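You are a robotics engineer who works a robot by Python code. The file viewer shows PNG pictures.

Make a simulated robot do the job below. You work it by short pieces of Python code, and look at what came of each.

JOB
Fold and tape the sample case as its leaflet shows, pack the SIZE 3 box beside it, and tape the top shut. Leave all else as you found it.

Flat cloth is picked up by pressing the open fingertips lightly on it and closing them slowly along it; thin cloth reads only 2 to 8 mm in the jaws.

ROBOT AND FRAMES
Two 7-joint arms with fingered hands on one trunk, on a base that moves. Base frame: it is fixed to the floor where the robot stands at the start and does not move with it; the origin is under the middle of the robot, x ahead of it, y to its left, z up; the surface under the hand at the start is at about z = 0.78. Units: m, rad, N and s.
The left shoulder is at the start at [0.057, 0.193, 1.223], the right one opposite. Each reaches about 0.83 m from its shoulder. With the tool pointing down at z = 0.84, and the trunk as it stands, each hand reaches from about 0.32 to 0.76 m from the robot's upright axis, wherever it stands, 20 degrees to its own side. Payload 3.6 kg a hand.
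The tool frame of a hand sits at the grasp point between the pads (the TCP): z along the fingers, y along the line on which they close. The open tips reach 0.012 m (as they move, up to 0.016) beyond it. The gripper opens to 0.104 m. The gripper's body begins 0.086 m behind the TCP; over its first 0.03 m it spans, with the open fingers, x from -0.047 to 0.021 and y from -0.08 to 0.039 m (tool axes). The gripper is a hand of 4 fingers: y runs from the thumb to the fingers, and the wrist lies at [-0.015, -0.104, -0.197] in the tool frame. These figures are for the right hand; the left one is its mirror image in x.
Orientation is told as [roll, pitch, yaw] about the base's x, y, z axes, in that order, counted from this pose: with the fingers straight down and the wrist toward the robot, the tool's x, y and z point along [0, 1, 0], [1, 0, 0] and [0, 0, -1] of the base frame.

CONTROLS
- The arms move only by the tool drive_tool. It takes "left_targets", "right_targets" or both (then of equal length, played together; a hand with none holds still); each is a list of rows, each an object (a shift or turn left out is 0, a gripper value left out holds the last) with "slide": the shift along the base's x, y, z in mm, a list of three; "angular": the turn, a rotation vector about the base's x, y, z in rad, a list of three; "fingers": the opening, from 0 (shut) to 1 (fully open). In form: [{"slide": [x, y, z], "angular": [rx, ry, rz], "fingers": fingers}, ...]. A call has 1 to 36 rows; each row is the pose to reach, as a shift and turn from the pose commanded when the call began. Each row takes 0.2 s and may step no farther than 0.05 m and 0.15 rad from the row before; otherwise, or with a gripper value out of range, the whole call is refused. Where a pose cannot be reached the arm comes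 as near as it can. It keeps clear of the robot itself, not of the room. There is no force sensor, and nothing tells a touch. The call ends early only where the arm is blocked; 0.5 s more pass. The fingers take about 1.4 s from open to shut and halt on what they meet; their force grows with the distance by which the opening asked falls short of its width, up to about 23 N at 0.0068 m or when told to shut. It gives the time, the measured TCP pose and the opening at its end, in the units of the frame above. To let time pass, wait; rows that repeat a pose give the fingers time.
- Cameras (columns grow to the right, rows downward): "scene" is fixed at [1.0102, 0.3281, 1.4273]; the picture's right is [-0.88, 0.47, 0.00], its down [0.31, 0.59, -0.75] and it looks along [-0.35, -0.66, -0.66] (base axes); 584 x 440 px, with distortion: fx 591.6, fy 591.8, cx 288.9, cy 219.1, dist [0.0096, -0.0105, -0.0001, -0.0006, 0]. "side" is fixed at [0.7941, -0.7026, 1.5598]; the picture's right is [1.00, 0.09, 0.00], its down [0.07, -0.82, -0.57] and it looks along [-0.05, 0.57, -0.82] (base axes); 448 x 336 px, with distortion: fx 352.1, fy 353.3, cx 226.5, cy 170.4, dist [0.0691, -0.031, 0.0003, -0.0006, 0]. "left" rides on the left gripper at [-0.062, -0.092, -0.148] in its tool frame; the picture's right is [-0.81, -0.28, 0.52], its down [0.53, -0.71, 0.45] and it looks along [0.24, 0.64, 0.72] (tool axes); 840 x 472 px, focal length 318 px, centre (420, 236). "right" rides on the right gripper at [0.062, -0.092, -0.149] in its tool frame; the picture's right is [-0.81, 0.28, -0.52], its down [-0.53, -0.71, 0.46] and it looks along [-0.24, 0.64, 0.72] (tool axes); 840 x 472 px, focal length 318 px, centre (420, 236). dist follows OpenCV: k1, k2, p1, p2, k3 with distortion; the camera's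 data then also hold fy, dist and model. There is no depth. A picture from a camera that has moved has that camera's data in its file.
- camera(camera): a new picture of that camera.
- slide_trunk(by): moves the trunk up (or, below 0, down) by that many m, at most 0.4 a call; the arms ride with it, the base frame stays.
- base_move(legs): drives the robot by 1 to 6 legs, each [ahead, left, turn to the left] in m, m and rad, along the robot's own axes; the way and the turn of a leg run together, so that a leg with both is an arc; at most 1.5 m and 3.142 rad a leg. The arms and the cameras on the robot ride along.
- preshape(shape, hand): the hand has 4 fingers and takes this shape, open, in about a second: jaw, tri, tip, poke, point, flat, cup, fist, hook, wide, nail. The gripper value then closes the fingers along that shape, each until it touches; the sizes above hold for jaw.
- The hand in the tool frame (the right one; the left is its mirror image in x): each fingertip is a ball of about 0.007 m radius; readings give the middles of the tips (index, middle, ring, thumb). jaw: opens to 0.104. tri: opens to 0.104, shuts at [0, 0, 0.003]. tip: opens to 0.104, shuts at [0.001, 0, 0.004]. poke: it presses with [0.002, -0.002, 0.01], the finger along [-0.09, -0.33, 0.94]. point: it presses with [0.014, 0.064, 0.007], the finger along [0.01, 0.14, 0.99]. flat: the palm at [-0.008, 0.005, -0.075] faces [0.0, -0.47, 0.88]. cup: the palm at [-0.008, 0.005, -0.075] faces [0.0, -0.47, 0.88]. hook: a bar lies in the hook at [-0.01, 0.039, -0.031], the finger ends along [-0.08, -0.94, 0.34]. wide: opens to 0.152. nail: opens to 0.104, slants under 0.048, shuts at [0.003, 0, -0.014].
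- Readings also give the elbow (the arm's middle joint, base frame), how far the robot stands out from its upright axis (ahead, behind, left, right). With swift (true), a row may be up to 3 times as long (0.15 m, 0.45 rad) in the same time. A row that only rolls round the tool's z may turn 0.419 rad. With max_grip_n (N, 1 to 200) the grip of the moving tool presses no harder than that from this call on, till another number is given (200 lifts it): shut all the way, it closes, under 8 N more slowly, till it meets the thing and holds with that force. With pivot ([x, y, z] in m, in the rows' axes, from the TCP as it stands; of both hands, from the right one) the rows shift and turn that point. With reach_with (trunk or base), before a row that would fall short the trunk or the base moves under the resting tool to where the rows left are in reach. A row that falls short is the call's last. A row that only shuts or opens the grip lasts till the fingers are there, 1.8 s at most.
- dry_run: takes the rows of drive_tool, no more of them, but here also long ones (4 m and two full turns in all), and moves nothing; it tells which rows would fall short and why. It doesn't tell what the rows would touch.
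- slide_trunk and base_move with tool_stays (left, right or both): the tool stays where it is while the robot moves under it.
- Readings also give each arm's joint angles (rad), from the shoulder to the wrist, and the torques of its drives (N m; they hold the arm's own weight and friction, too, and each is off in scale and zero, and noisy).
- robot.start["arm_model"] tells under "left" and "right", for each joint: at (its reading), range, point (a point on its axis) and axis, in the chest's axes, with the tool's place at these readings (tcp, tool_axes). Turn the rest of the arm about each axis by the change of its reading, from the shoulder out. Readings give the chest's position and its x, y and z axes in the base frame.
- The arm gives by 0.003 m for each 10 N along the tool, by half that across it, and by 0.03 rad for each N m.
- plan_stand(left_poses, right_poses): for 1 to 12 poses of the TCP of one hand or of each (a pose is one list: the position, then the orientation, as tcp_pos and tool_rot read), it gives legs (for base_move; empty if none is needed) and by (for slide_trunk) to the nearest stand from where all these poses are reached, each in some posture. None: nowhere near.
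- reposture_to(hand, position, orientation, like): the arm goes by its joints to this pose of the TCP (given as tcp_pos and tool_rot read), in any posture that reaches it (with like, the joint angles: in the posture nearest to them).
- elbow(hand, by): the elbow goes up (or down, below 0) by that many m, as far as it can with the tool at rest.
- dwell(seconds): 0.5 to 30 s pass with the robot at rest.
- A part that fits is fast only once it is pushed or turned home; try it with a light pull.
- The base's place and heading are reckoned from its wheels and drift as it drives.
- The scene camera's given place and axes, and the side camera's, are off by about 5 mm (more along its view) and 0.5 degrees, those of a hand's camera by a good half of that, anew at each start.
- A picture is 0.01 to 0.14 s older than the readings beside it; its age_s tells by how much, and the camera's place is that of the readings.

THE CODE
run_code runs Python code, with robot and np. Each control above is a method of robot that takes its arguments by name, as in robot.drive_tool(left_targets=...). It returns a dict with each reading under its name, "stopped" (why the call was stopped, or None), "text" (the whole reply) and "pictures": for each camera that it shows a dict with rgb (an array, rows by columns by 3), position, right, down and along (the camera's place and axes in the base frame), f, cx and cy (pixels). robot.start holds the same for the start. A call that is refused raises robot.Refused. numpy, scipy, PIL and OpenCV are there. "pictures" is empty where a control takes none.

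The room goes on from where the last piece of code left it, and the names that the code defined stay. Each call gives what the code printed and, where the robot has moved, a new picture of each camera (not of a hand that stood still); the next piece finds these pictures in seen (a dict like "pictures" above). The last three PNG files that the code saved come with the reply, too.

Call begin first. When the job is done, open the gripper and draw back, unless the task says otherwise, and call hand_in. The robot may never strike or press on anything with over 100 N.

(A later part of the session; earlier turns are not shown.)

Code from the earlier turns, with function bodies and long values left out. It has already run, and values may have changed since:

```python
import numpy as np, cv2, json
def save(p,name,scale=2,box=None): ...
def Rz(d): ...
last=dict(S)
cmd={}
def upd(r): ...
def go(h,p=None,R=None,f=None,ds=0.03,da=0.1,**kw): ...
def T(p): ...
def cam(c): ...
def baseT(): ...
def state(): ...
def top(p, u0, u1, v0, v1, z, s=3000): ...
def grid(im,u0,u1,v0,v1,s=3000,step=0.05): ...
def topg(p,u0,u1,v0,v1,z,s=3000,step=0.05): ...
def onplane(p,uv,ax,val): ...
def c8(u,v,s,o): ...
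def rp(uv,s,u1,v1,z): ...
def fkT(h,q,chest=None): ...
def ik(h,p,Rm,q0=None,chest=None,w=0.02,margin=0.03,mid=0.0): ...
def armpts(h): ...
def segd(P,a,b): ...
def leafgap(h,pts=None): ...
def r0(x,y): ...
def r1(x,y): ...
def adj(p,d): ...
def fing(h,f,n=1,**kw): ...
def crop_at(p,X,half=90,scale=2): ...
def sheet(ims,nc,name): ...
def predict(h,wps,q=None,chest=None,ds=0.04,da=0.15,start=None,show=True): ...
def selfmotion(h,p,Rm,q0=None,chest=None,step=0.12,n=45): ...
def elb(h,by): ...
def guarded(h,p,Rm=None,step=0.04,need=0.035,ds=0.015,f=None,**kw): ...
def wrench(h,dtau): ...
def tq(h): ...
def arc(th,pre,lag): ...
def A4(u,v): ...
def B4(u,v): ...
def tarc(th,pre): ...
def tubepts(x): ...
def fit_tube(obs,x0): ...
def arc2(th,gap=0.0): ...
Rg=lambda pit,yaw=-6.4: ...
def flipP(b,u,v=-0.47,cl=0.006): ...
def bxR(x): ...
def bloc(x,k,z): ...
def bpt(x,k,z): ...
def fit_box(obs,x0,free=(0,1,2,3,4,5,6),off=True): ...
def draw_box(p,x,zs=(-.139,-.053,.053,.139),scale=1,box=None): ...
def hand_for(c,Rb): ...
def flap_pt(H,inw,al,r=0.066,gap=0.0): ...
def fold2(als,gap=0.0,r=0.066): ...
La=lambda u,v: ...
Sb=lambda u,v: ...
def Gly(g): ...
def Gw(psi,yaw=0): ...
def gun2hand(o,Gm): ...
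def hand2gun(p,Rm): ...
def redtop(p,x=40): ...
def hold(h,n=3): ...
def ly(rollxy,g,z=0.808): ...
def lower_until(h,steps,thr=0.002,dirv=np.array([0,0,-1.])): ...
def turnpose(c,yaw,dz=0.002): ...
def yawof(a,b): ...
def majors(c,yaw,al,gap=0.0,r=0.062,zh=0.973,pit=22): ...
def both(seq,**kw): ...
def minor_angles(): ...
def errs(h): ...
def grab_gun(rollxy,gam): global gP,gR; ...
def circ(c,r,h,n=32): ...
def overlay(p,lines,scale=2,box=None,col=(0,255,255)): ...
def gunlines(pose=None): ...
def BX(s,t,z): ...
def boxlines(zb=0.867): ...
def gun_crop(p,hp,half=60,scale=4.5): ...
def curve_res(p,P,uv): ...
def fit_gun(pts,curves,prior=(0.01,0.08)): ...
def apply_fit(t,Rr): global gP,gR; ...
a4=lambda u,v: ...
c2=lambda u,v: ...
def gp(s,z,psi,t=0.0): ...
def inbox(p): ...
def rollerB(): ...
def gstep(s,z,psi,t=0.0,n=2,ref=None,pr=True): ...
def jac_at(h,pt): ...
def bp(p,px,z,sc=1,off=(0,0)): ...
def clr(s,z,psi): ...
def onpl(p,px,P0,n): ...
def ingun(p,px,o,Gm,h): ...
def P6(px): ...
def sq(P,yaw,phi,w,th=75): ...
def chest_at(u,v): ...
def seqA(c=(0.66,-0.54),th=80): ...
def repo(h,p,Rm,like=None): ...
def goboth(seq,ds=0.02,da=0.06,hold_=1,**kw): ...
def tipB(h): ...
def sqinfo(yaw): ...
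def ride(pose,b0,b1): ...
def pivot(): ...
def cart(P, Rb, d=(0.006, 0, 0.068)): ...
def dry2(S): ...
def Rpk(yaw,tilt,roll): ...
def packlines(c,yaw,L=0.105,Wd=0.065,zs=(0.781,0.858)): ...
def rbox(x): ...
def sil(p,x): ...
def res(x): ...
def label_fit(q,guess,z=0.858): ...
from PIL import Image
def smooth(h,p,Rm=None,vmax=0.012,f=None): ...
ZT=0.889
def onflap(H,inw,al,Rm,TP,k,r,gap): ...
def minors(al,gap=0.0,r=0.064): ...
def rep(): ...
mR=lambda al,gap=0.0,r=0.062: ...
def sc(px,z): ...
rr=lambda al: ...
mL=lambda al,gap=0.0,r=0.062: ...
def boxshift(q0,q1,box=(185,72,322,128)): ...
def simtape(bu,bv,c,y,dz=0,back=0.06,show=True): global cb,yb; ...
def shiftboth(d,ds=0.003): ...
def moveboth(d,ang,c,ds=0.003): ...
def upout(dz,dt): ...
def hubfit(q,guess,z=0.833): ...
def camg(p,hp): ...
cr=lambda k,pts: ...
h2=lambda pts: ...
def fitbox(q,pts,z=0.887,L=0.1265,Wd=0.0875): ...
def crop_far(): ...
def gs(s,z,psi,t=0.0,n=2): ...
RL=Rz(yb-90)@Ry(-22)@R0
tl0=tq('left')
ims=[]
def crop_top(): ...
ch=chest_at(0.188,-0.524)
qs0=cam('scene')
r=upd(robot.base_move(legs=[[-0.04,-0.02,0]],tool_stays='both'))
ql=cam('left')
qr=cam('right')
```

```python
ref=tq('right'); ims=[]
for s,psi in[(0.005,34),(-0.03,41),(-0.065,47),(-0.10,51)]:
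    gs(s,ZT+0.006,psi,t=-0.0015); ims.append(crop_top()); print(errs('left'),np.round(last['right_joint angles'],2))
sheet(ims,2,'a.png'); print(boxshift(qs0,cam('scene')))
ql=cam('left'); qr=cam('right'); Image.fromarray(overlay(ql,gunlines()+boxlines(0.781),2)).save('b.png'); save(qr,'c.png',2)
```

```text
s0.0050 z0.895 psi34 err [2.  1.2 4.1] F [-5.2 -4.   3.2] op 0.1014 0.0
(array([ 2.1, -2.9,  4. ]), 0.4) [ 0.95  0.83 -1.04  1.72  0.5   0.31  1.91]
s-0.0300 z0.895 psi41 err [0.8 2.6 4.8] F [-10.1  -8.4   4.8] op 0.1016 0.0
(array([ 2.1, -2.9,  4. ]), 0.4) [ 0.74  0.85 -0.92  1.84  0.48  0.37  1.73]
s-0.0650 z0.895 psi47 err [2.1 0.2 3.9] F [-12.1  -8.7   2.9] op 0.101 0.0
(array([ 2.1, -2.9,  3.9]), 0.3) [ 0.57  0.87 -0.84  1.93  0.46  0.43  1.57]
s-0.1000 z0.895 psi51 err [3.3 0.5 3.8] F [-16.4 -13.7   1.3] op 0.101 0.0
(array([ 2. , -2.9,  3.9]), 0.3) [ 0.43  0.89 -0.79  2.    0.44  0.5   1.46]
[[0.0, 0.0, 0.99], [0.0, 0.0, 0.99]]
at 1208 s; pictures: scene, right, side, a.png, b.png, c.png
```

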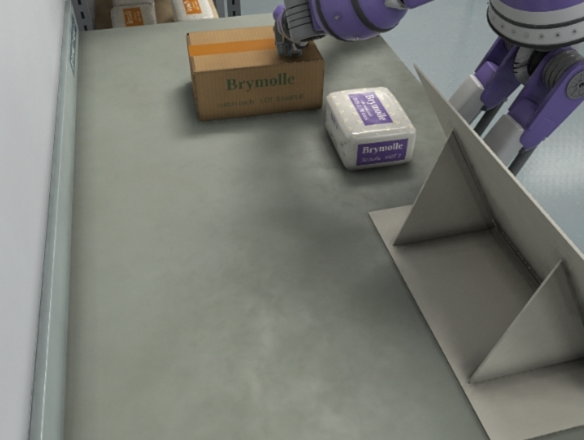

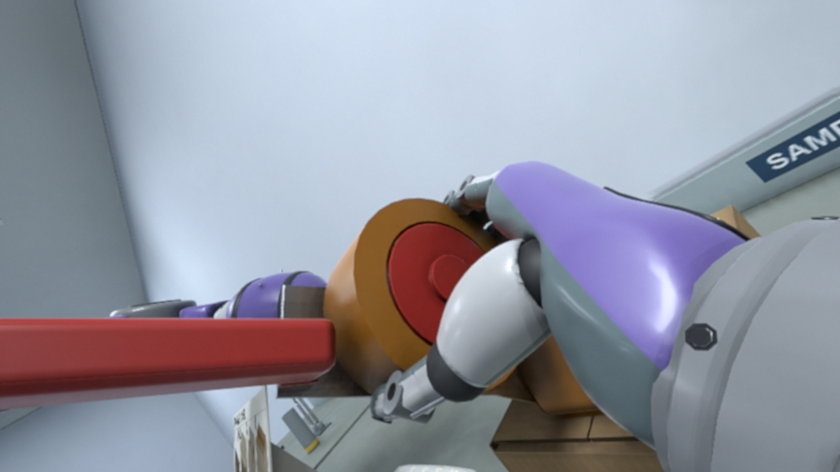

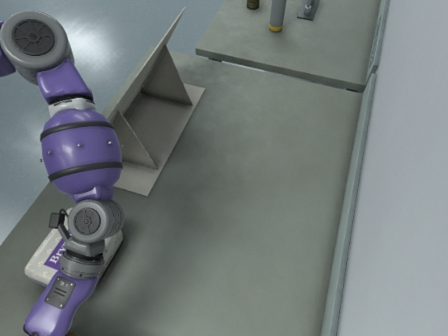

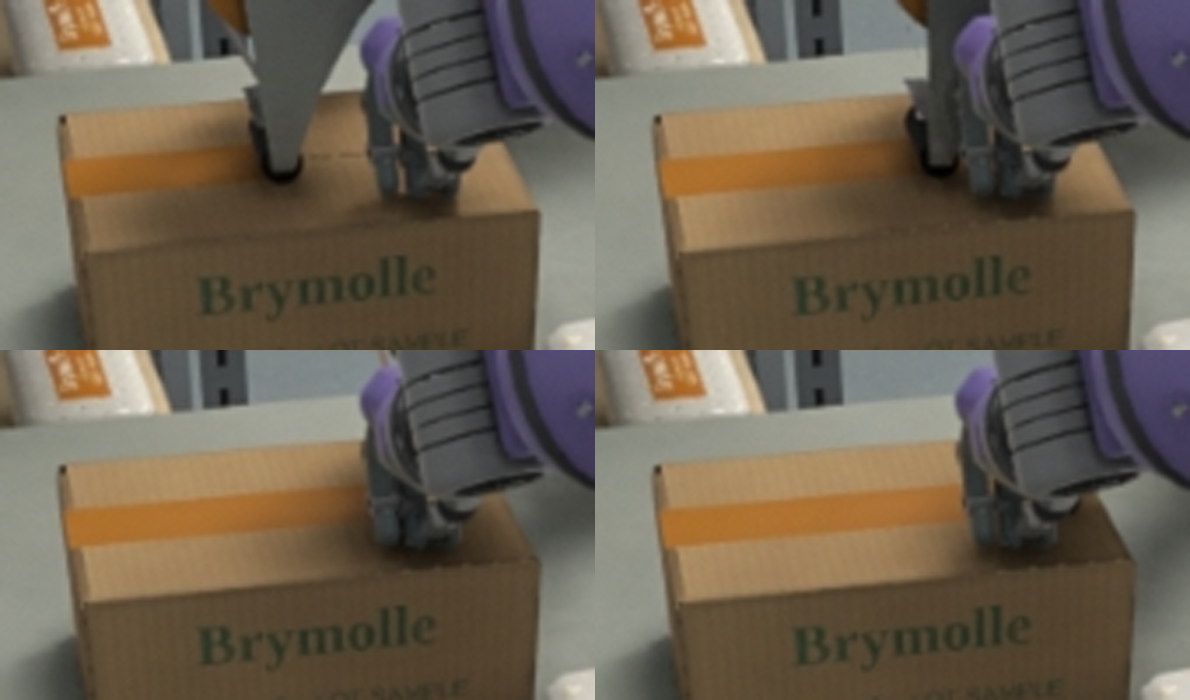

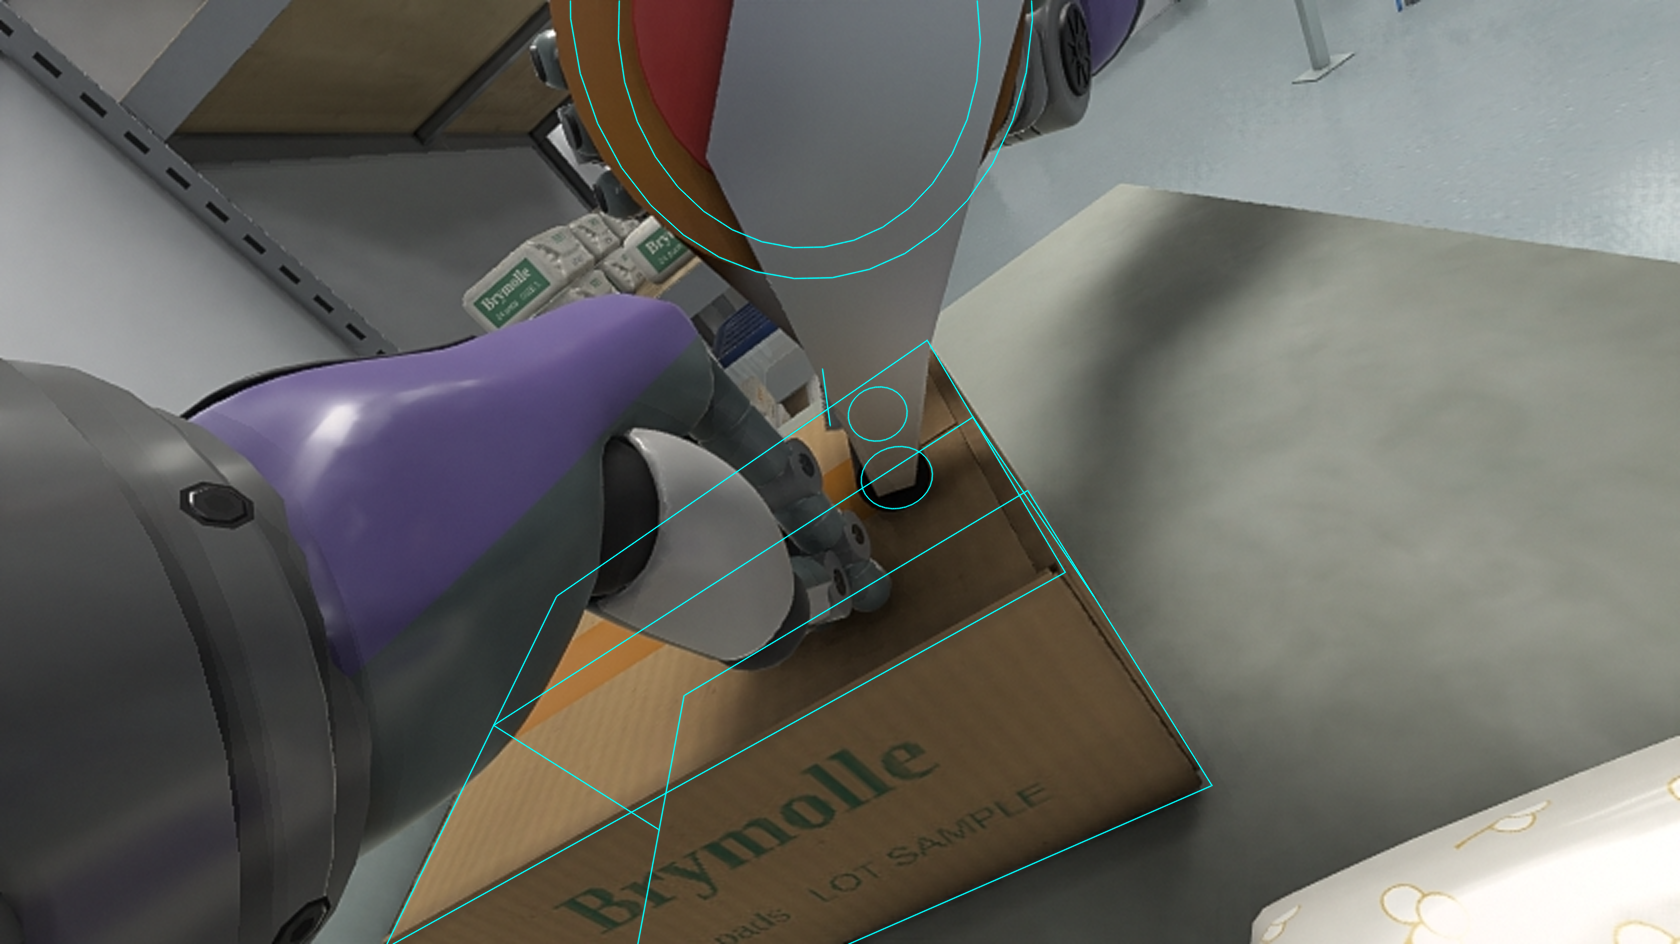

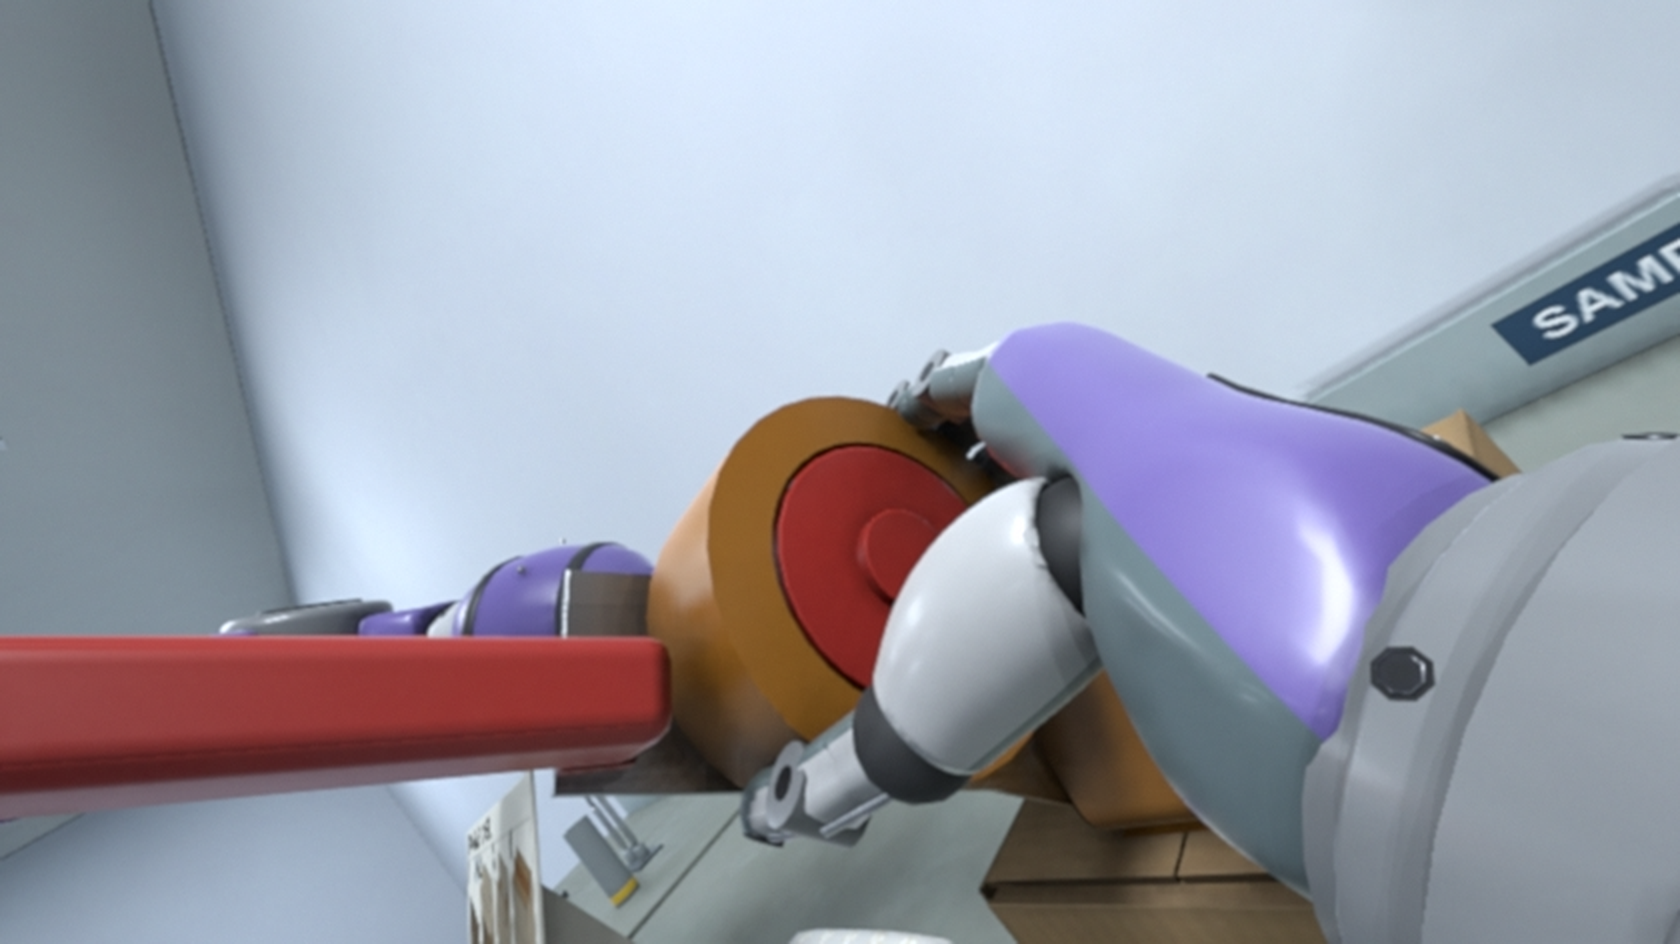

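```python
go('left',cmd['left'][0]+[0,0,-0.002]); print(leafgap('left'))
ref=tq('right'); ims=[]; qs0=cam('scene')
def crop_l(box=(380,130,620,400),sc=2.5): 
    q=cam('left'); return overlay(q,gunlines()[:2]+gunlines()[4:5]+boxlines(0.781)[:1],sc,box)
for s,z in[(-0.117,0.8965),(-0.126,0.8965),(-0.132,0.8935),(-0.1355,0.888),(-0.1365,0.881),(-0.136,0.873)]:
    gs(s,z,51,t=-0.0015); ims.append(crop_l())
sheet(ims,3,'a.png'); print(boxshift(qs0,cam('scene')))
qr=cam('right'); save(qr,'c.png',2)
```

```text
left at [ 0.6358 -0.4641  0.9007] err mm [ 2.1 -3.1  5.7] deg [ 0.2  0.1 -0.3] op 0.0
[0.094 0.047 0.15  0.168]
s-0.1170 z0.896 psi51 err [ 2.2 -0.4  4.1] F [0.1 0.9 2.7] op 0.101 0.0
s-0.1260 z0.896 psi51 err [1.2 1.3 3.4] F [-0.4 -1.2  2.7] op 0.1017 0.0
s-0.1320 z0.893 psi51 err [1.  0.8 3.4] F [-1.2  0.4  4.7] op 0.1016 0.0
s-0.1355 z0.888 psi51 err [-0.9  1.8  3.9] F [2.6 3.  2.3] op 0.1006 0.0
s-0.1365 z0.881 psi51 err [-0.   1.1  1.9] F [2.  1.9 5.9] op 0.101 0.0
s-0.1360 z0.873 psi51 err [-2.8  1.7  1.4] F [ 1.3 -2.2  7.6] op 0.1014 0.0
[[0.5, -0.1, 0.99], [0.5, -0.1, 0.99]]
at 1215 s; pictures: scene, right, side, a.png, c.png
```

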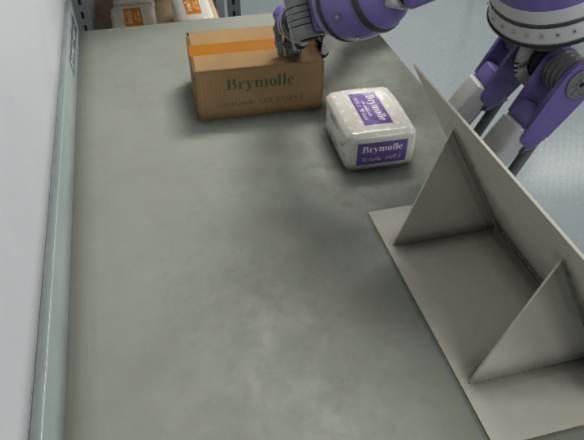

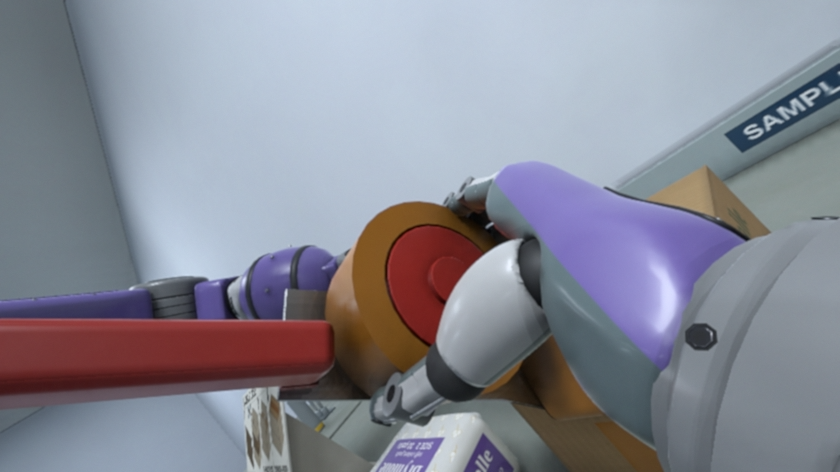

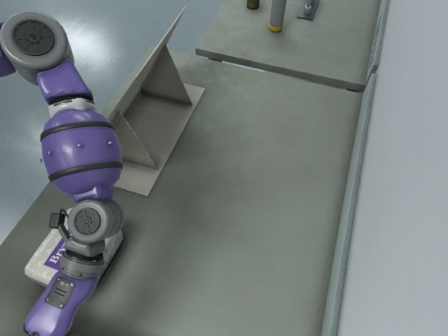

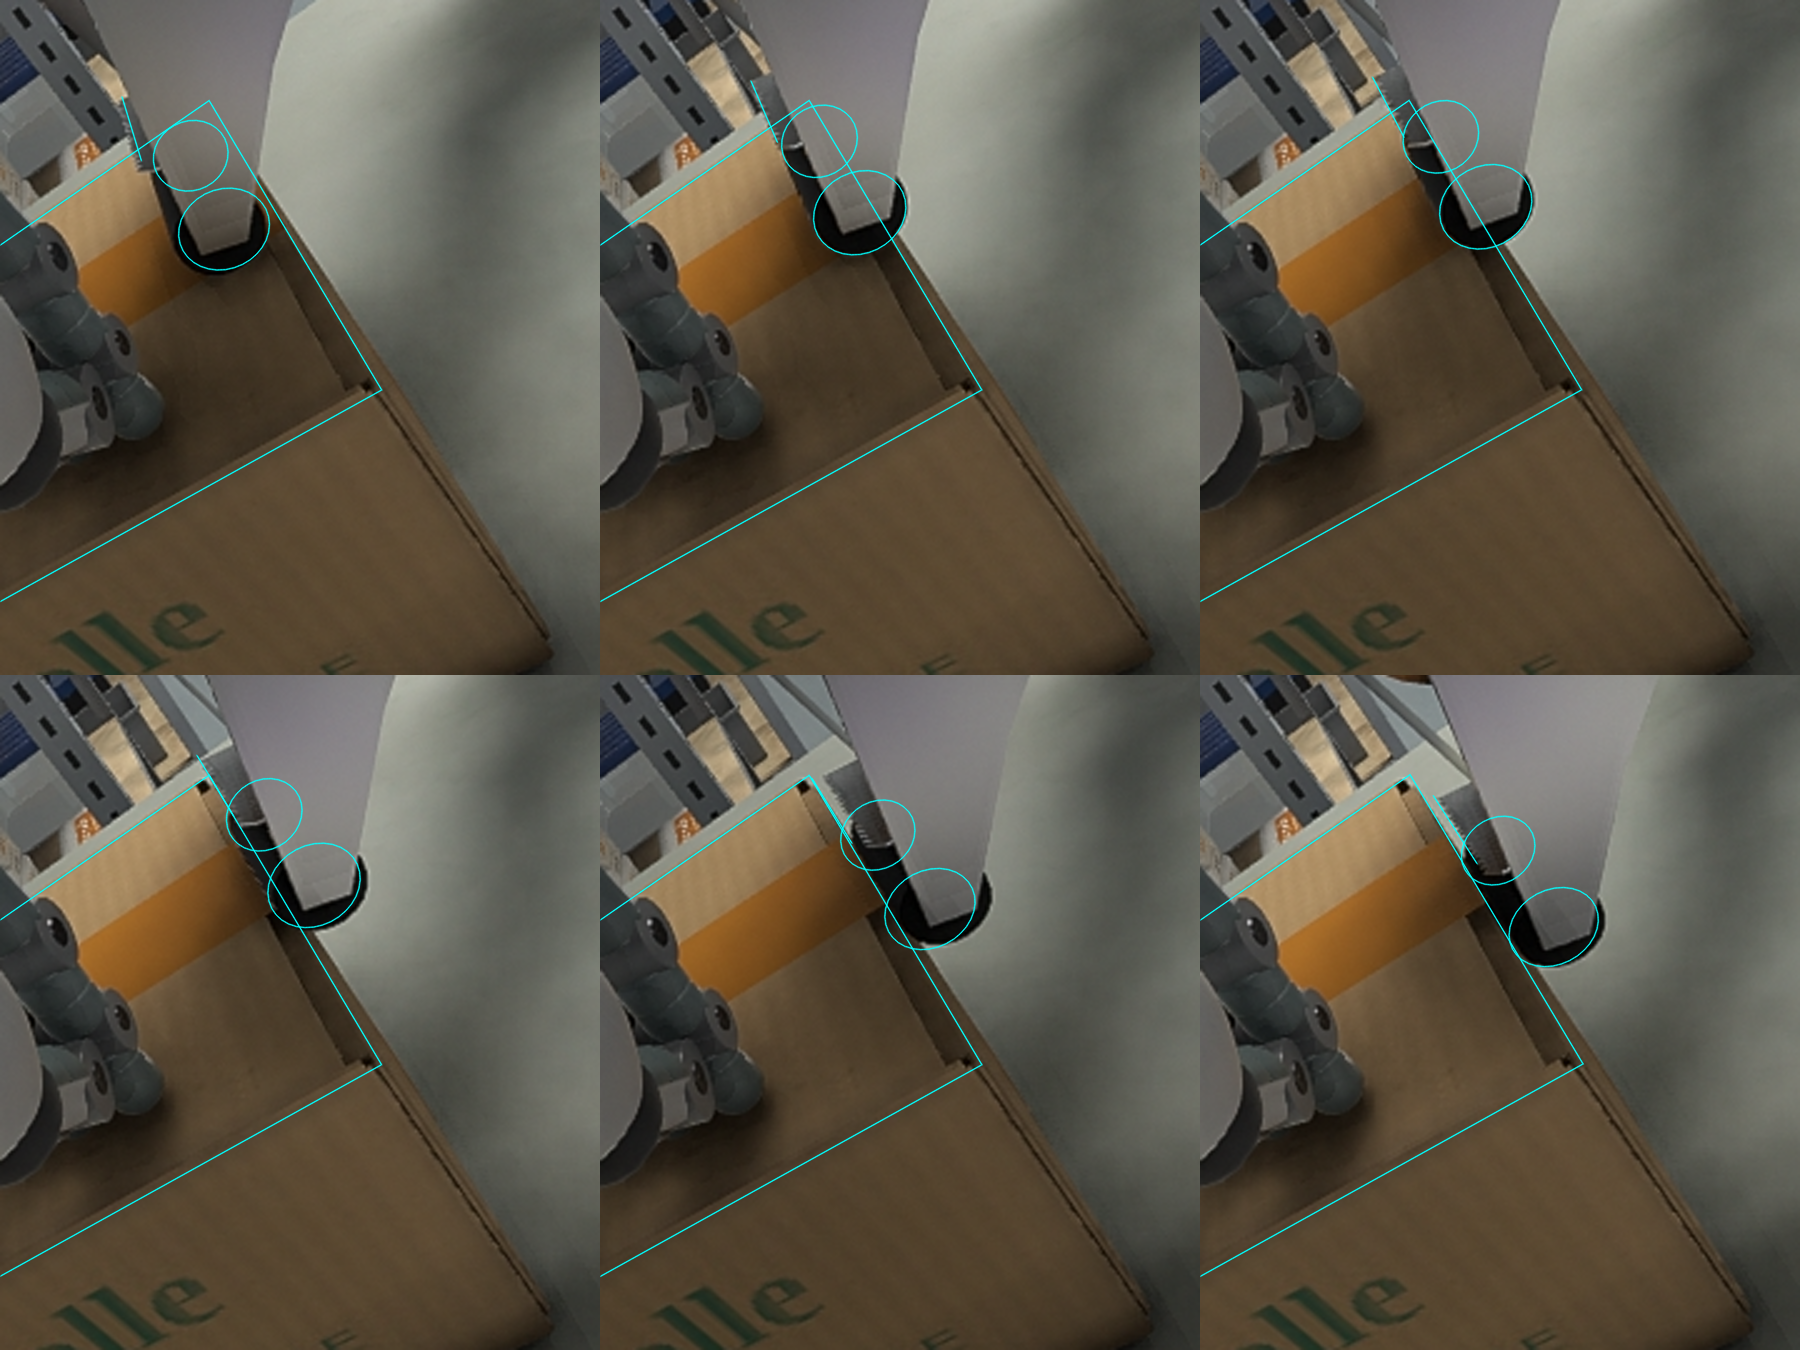

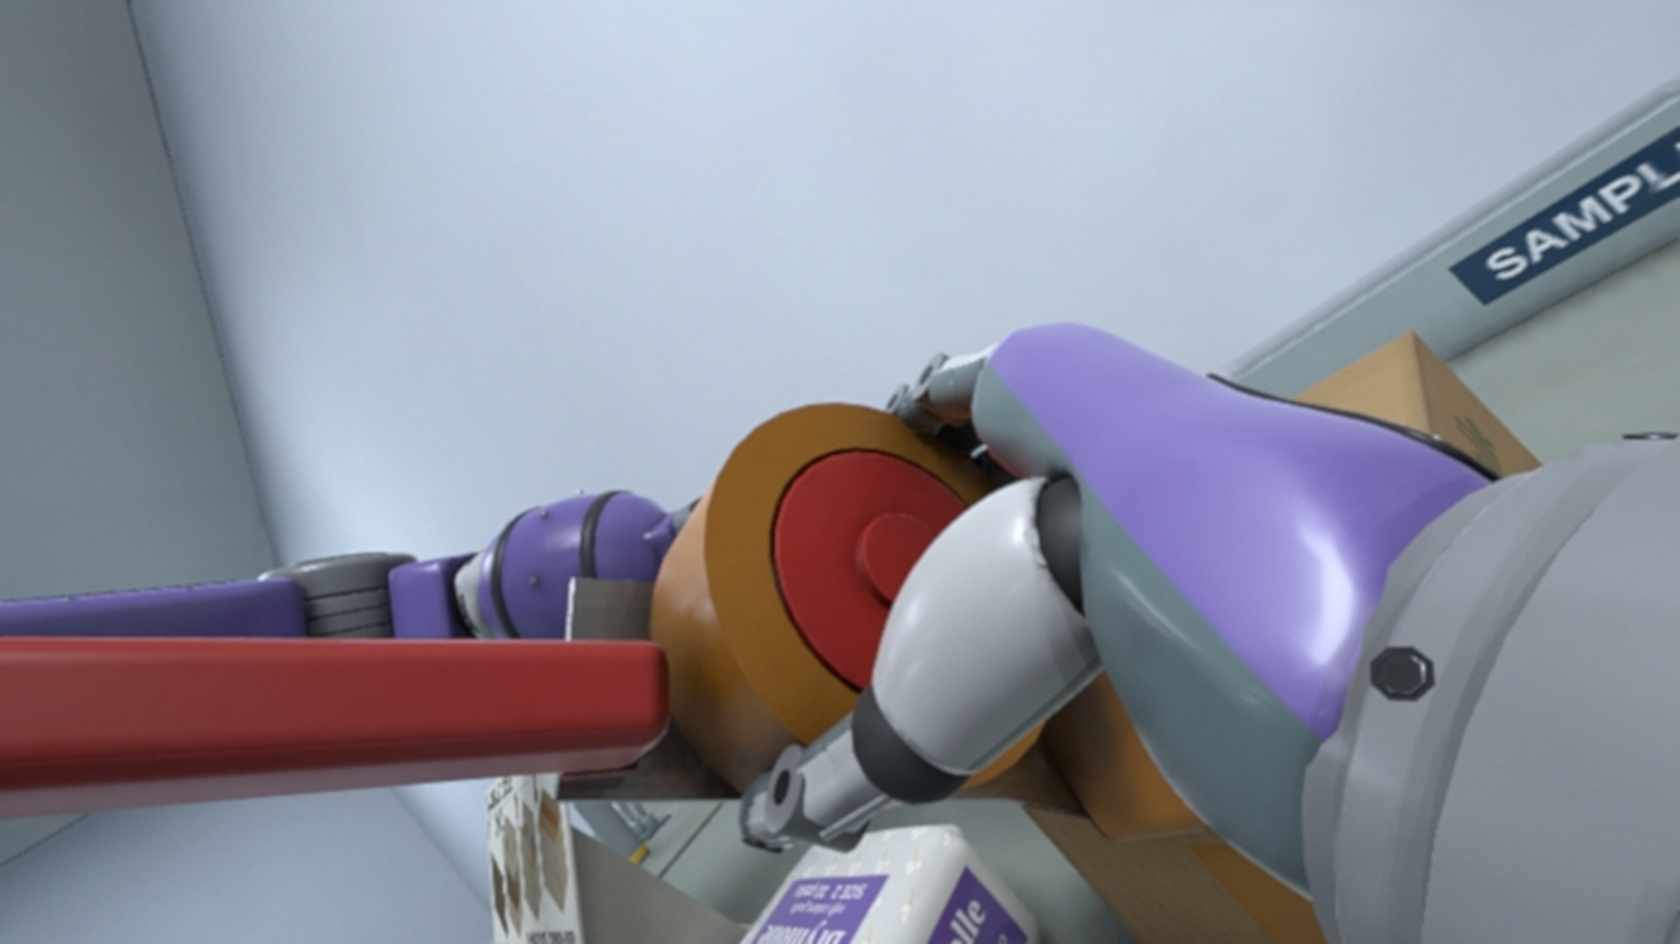

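```python
ims=[]
for s,z in[(-0.135,0.862),(-0.1345,0.850),(-0.1345,0.840),(-0.1345,0.832)]:
    gs(s,z,51,t=-0.0015); ims.append(crop_l((420,140,660,410),2))
sheet(ims,4,'a.png'); print(boxshift(qs0,cam('scene')),errs('left'))
ql=cam('left'); qr=cam('right'); save(qr,'c.png',2); Image.fromarray(overlay(ql,gunlines()+boxlines(0.781),5,(420,130,700,400))).save('b.png'); state()
```

```text
s-0.1350 z0.862 psi51 err [-2.8  0.4  0.6] F [ 2.8 -0.1  7.3] op 0.102 0.0
s-0.1345 z0.850 psi51 err [-3.2  0.2  1.5] F [3.6 0.1 7. ] op 0.1018 0.0
s-0.1345 z0.840 psi51 err [-3.   1.1  0.7] F [ 3.2 -0.3  6.5] op 0.1018 0.0
s-0.1345 z0.832 psi51 err [-3.7 -0.7  1.9] F [4.8 3.  6.4] op 0.1018 0.0
[[0.5, -0.1, 0.99], [0.5, -0.1, 0.99]] (array([ 2.5, -3.1,  5.7]), 0.2)
left [ 0.6363 -0.4641  0.9007] [  0.1 -21.8 -90.6] op 0.0 jaw q [ 1.78  0.73 -1.99  1.6   2.77 -0.56 -1.69] el [ 0.48 -0.11  1.19]
right [ 0.5215 -0.5261  0.9489] [ 92.4 -22.6  -1.6] op 0.1018 wide q [ 0.33  0.85 -0.86  1.88  0.38  0.65  1.41] el [ 0.25 -0.91  1.01]
t 1218.4 base [ 0.187  -0.4931  0.0016] chest [ 0.2167 -0.4938  1.246 ] bow 21.1 trunk [-0.466, 0.071]
at 1218 s; pictures: scene, right, side, a.png, c.png, b.png
```

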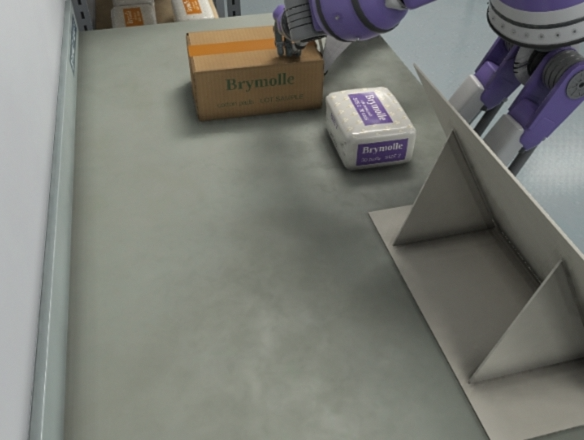

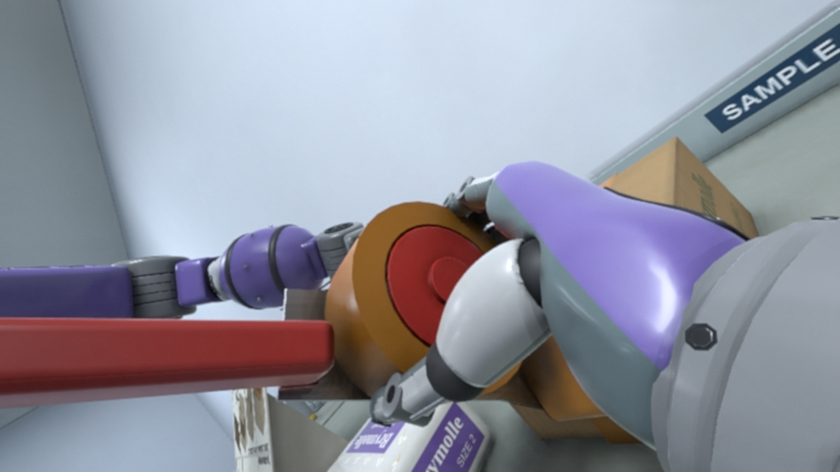

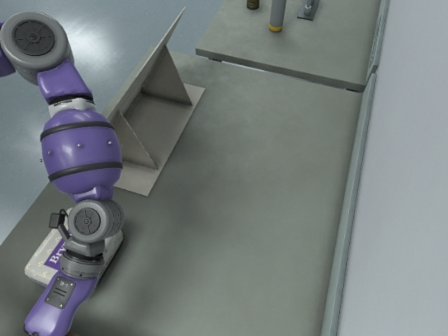

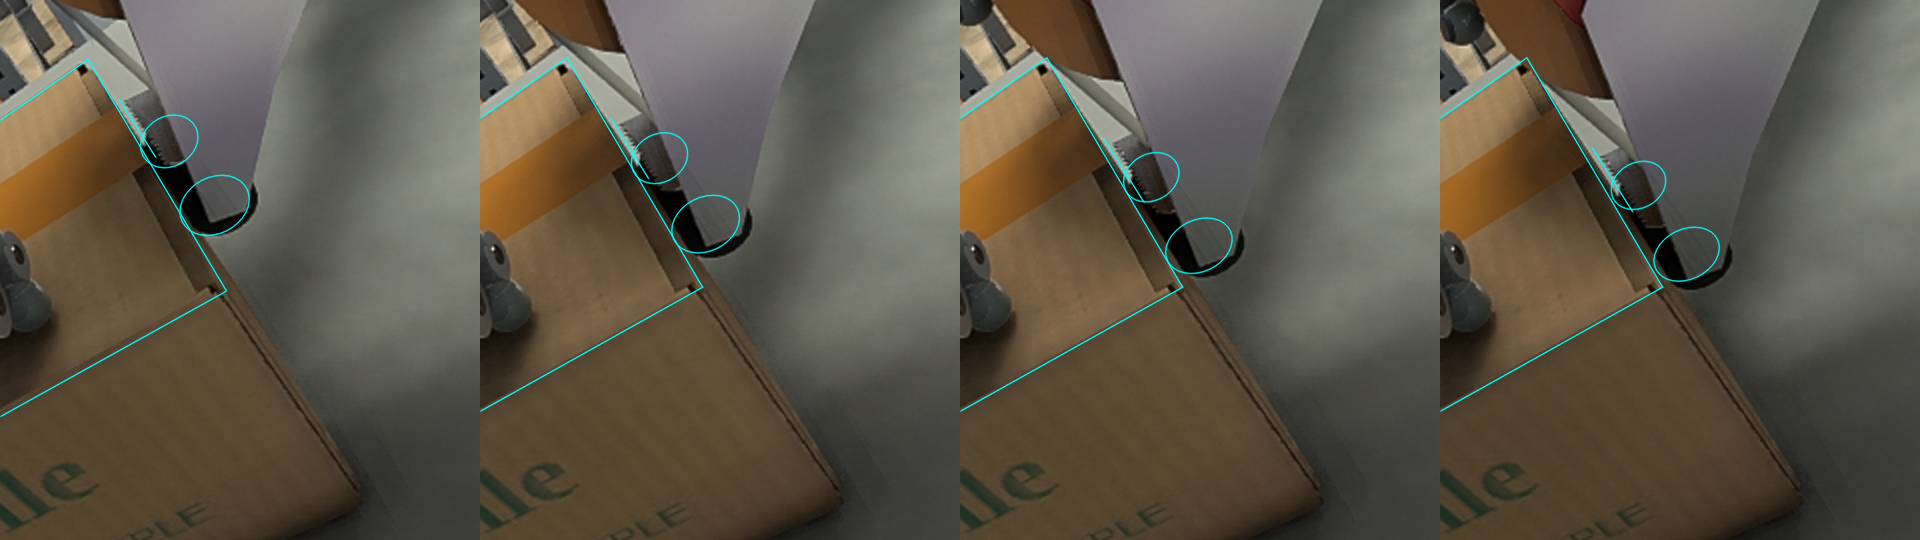

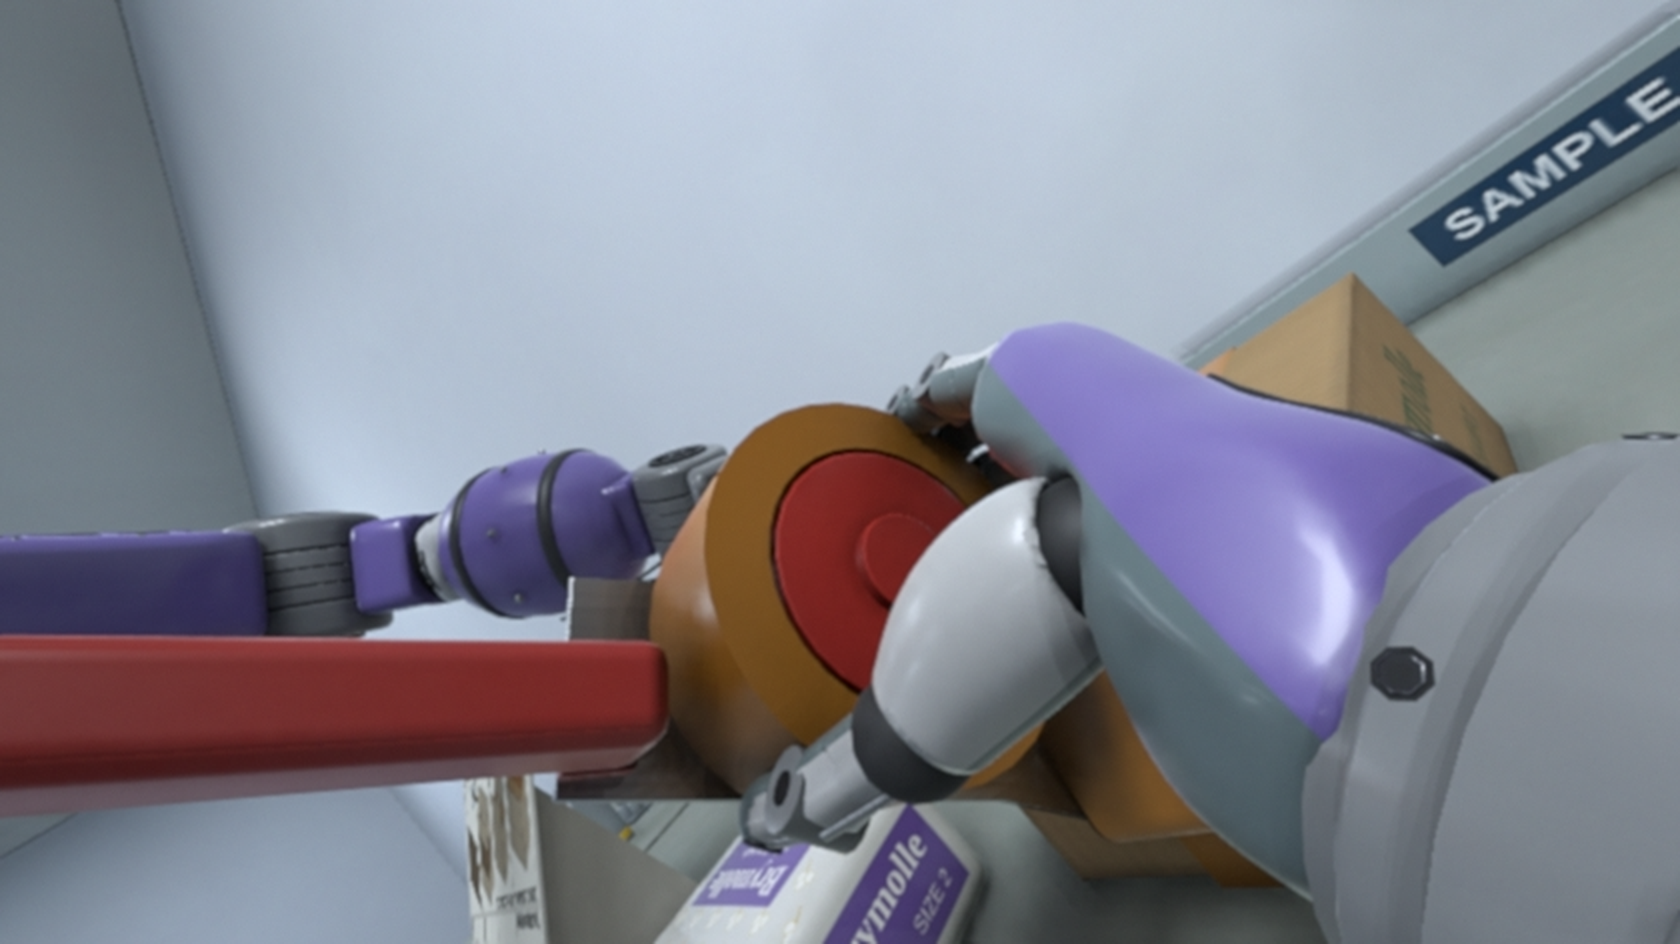

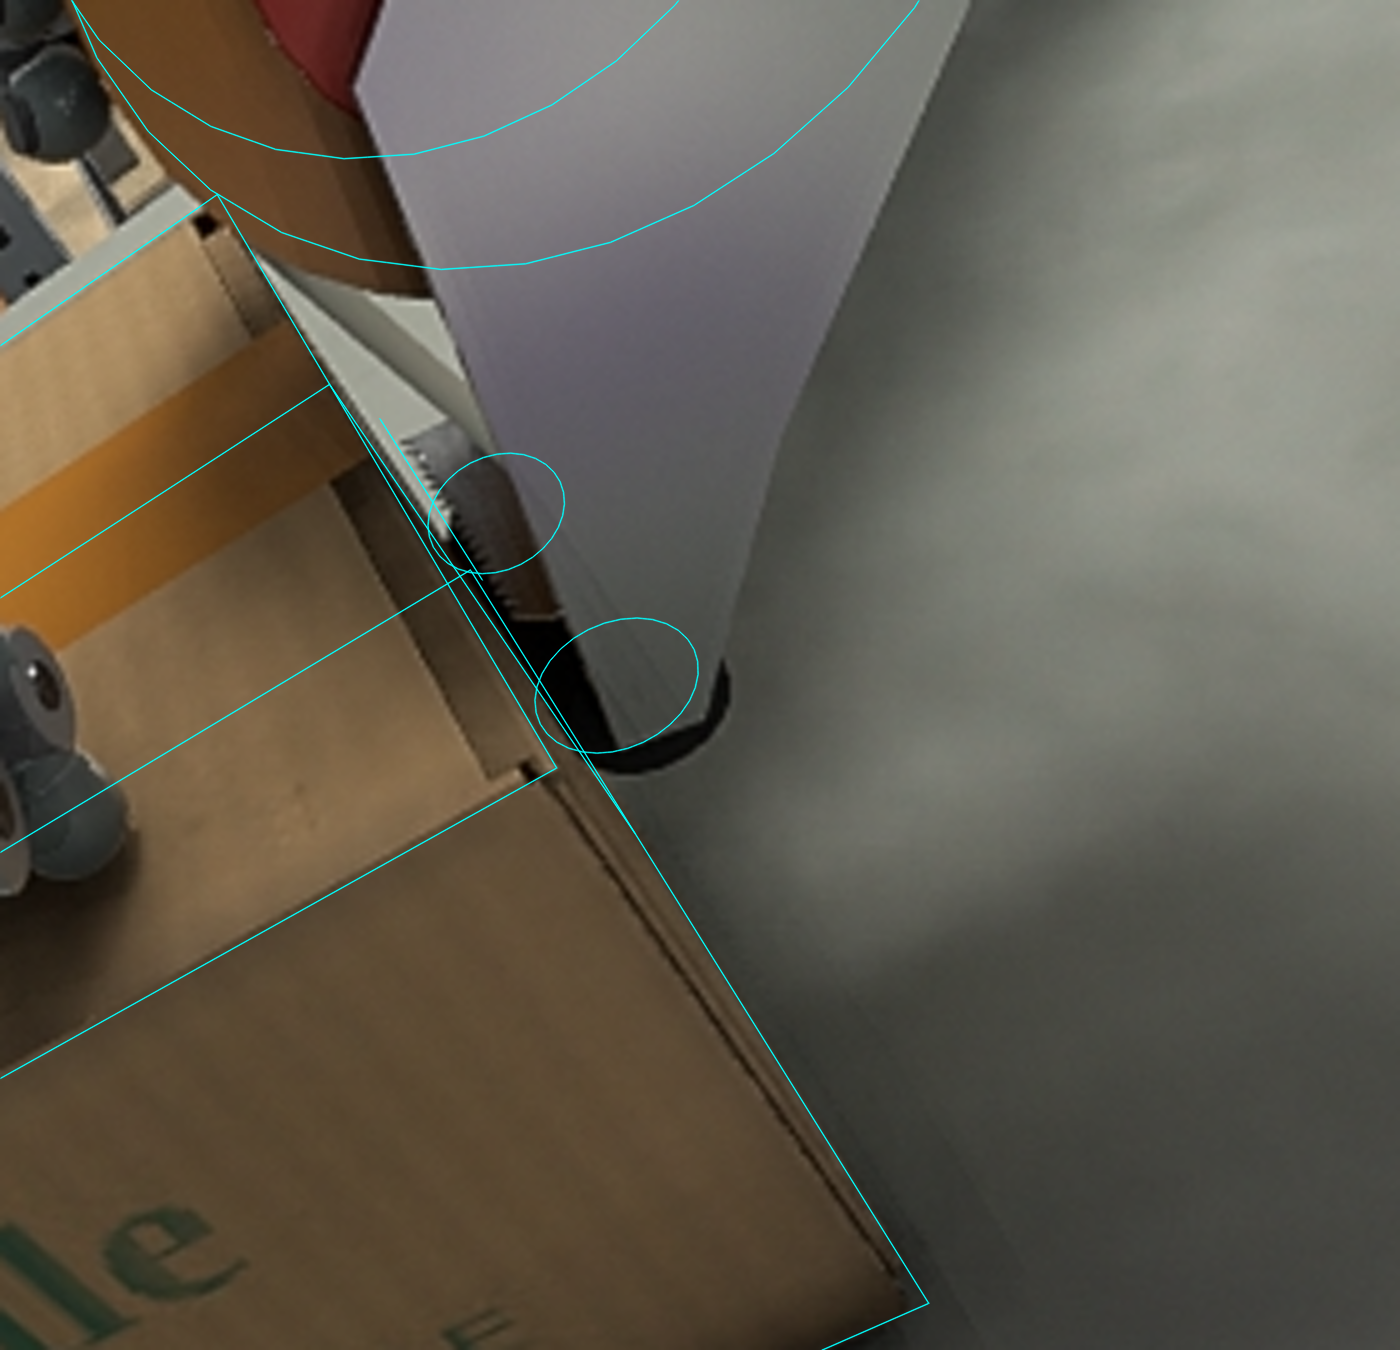

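```python
ims=[]; ref=tq('right')
def crop_c(): 
    q=cam('left'); return cv2.resize(q['rgb'][165:305,445:585],None,fx=4.2,fy=4.2,interpolation=cv2.INTER_CUBIC)
ims.append(crop_c())
for s,z,psi in[(-0.1355,0.832,47),(-0.1365,0.832,44),(-0.1375,0.832,42),(-0.1385,0.832,40)]:
    gs(s,z,psi,t=-0.0015); ims.append(crop_c()); print(boxshift(qs0,cam('scene')))
sheet(ims,3,'a.png')
qr=cam('right'); save(qr,'c.png',2)
```

```text
s-0.1355 z0.832 psi47 err [-0.9  1.7  0.7] F [-2.2 -4.8  1.6] op 0.1019 0.0
[[0.5, -0.1, 0.99], [0.5, -0.1, 0.99]]
s-0.1365 z0.832 psi44 err [-2.   2.6  1.5] F [-1.9 -3.3  0.8] op 0.1019 0.0
[[0.5, -0.1, 0.99], [0.5, -0.1, 0.99]]
s-0.1375 z0.832 psi42 err [-1.   2.5  1.8] F [-2.2 -2.9  1.8] op 0.1021 0.0
[[0.5, -0.1, 0.99], [0.5, -0.1, 0.99]]
s-0.1385 z0.832 psi40 err [-1.2  2.9  1. ] F [-3.1 -4.6 -0.2] op 0.1019 0.0
[[0.5, -0.1, 0.99], [0.5, -0.1, 0.99]]
at 1223 s; pictures: scene, right, side, a.png, c.png
```

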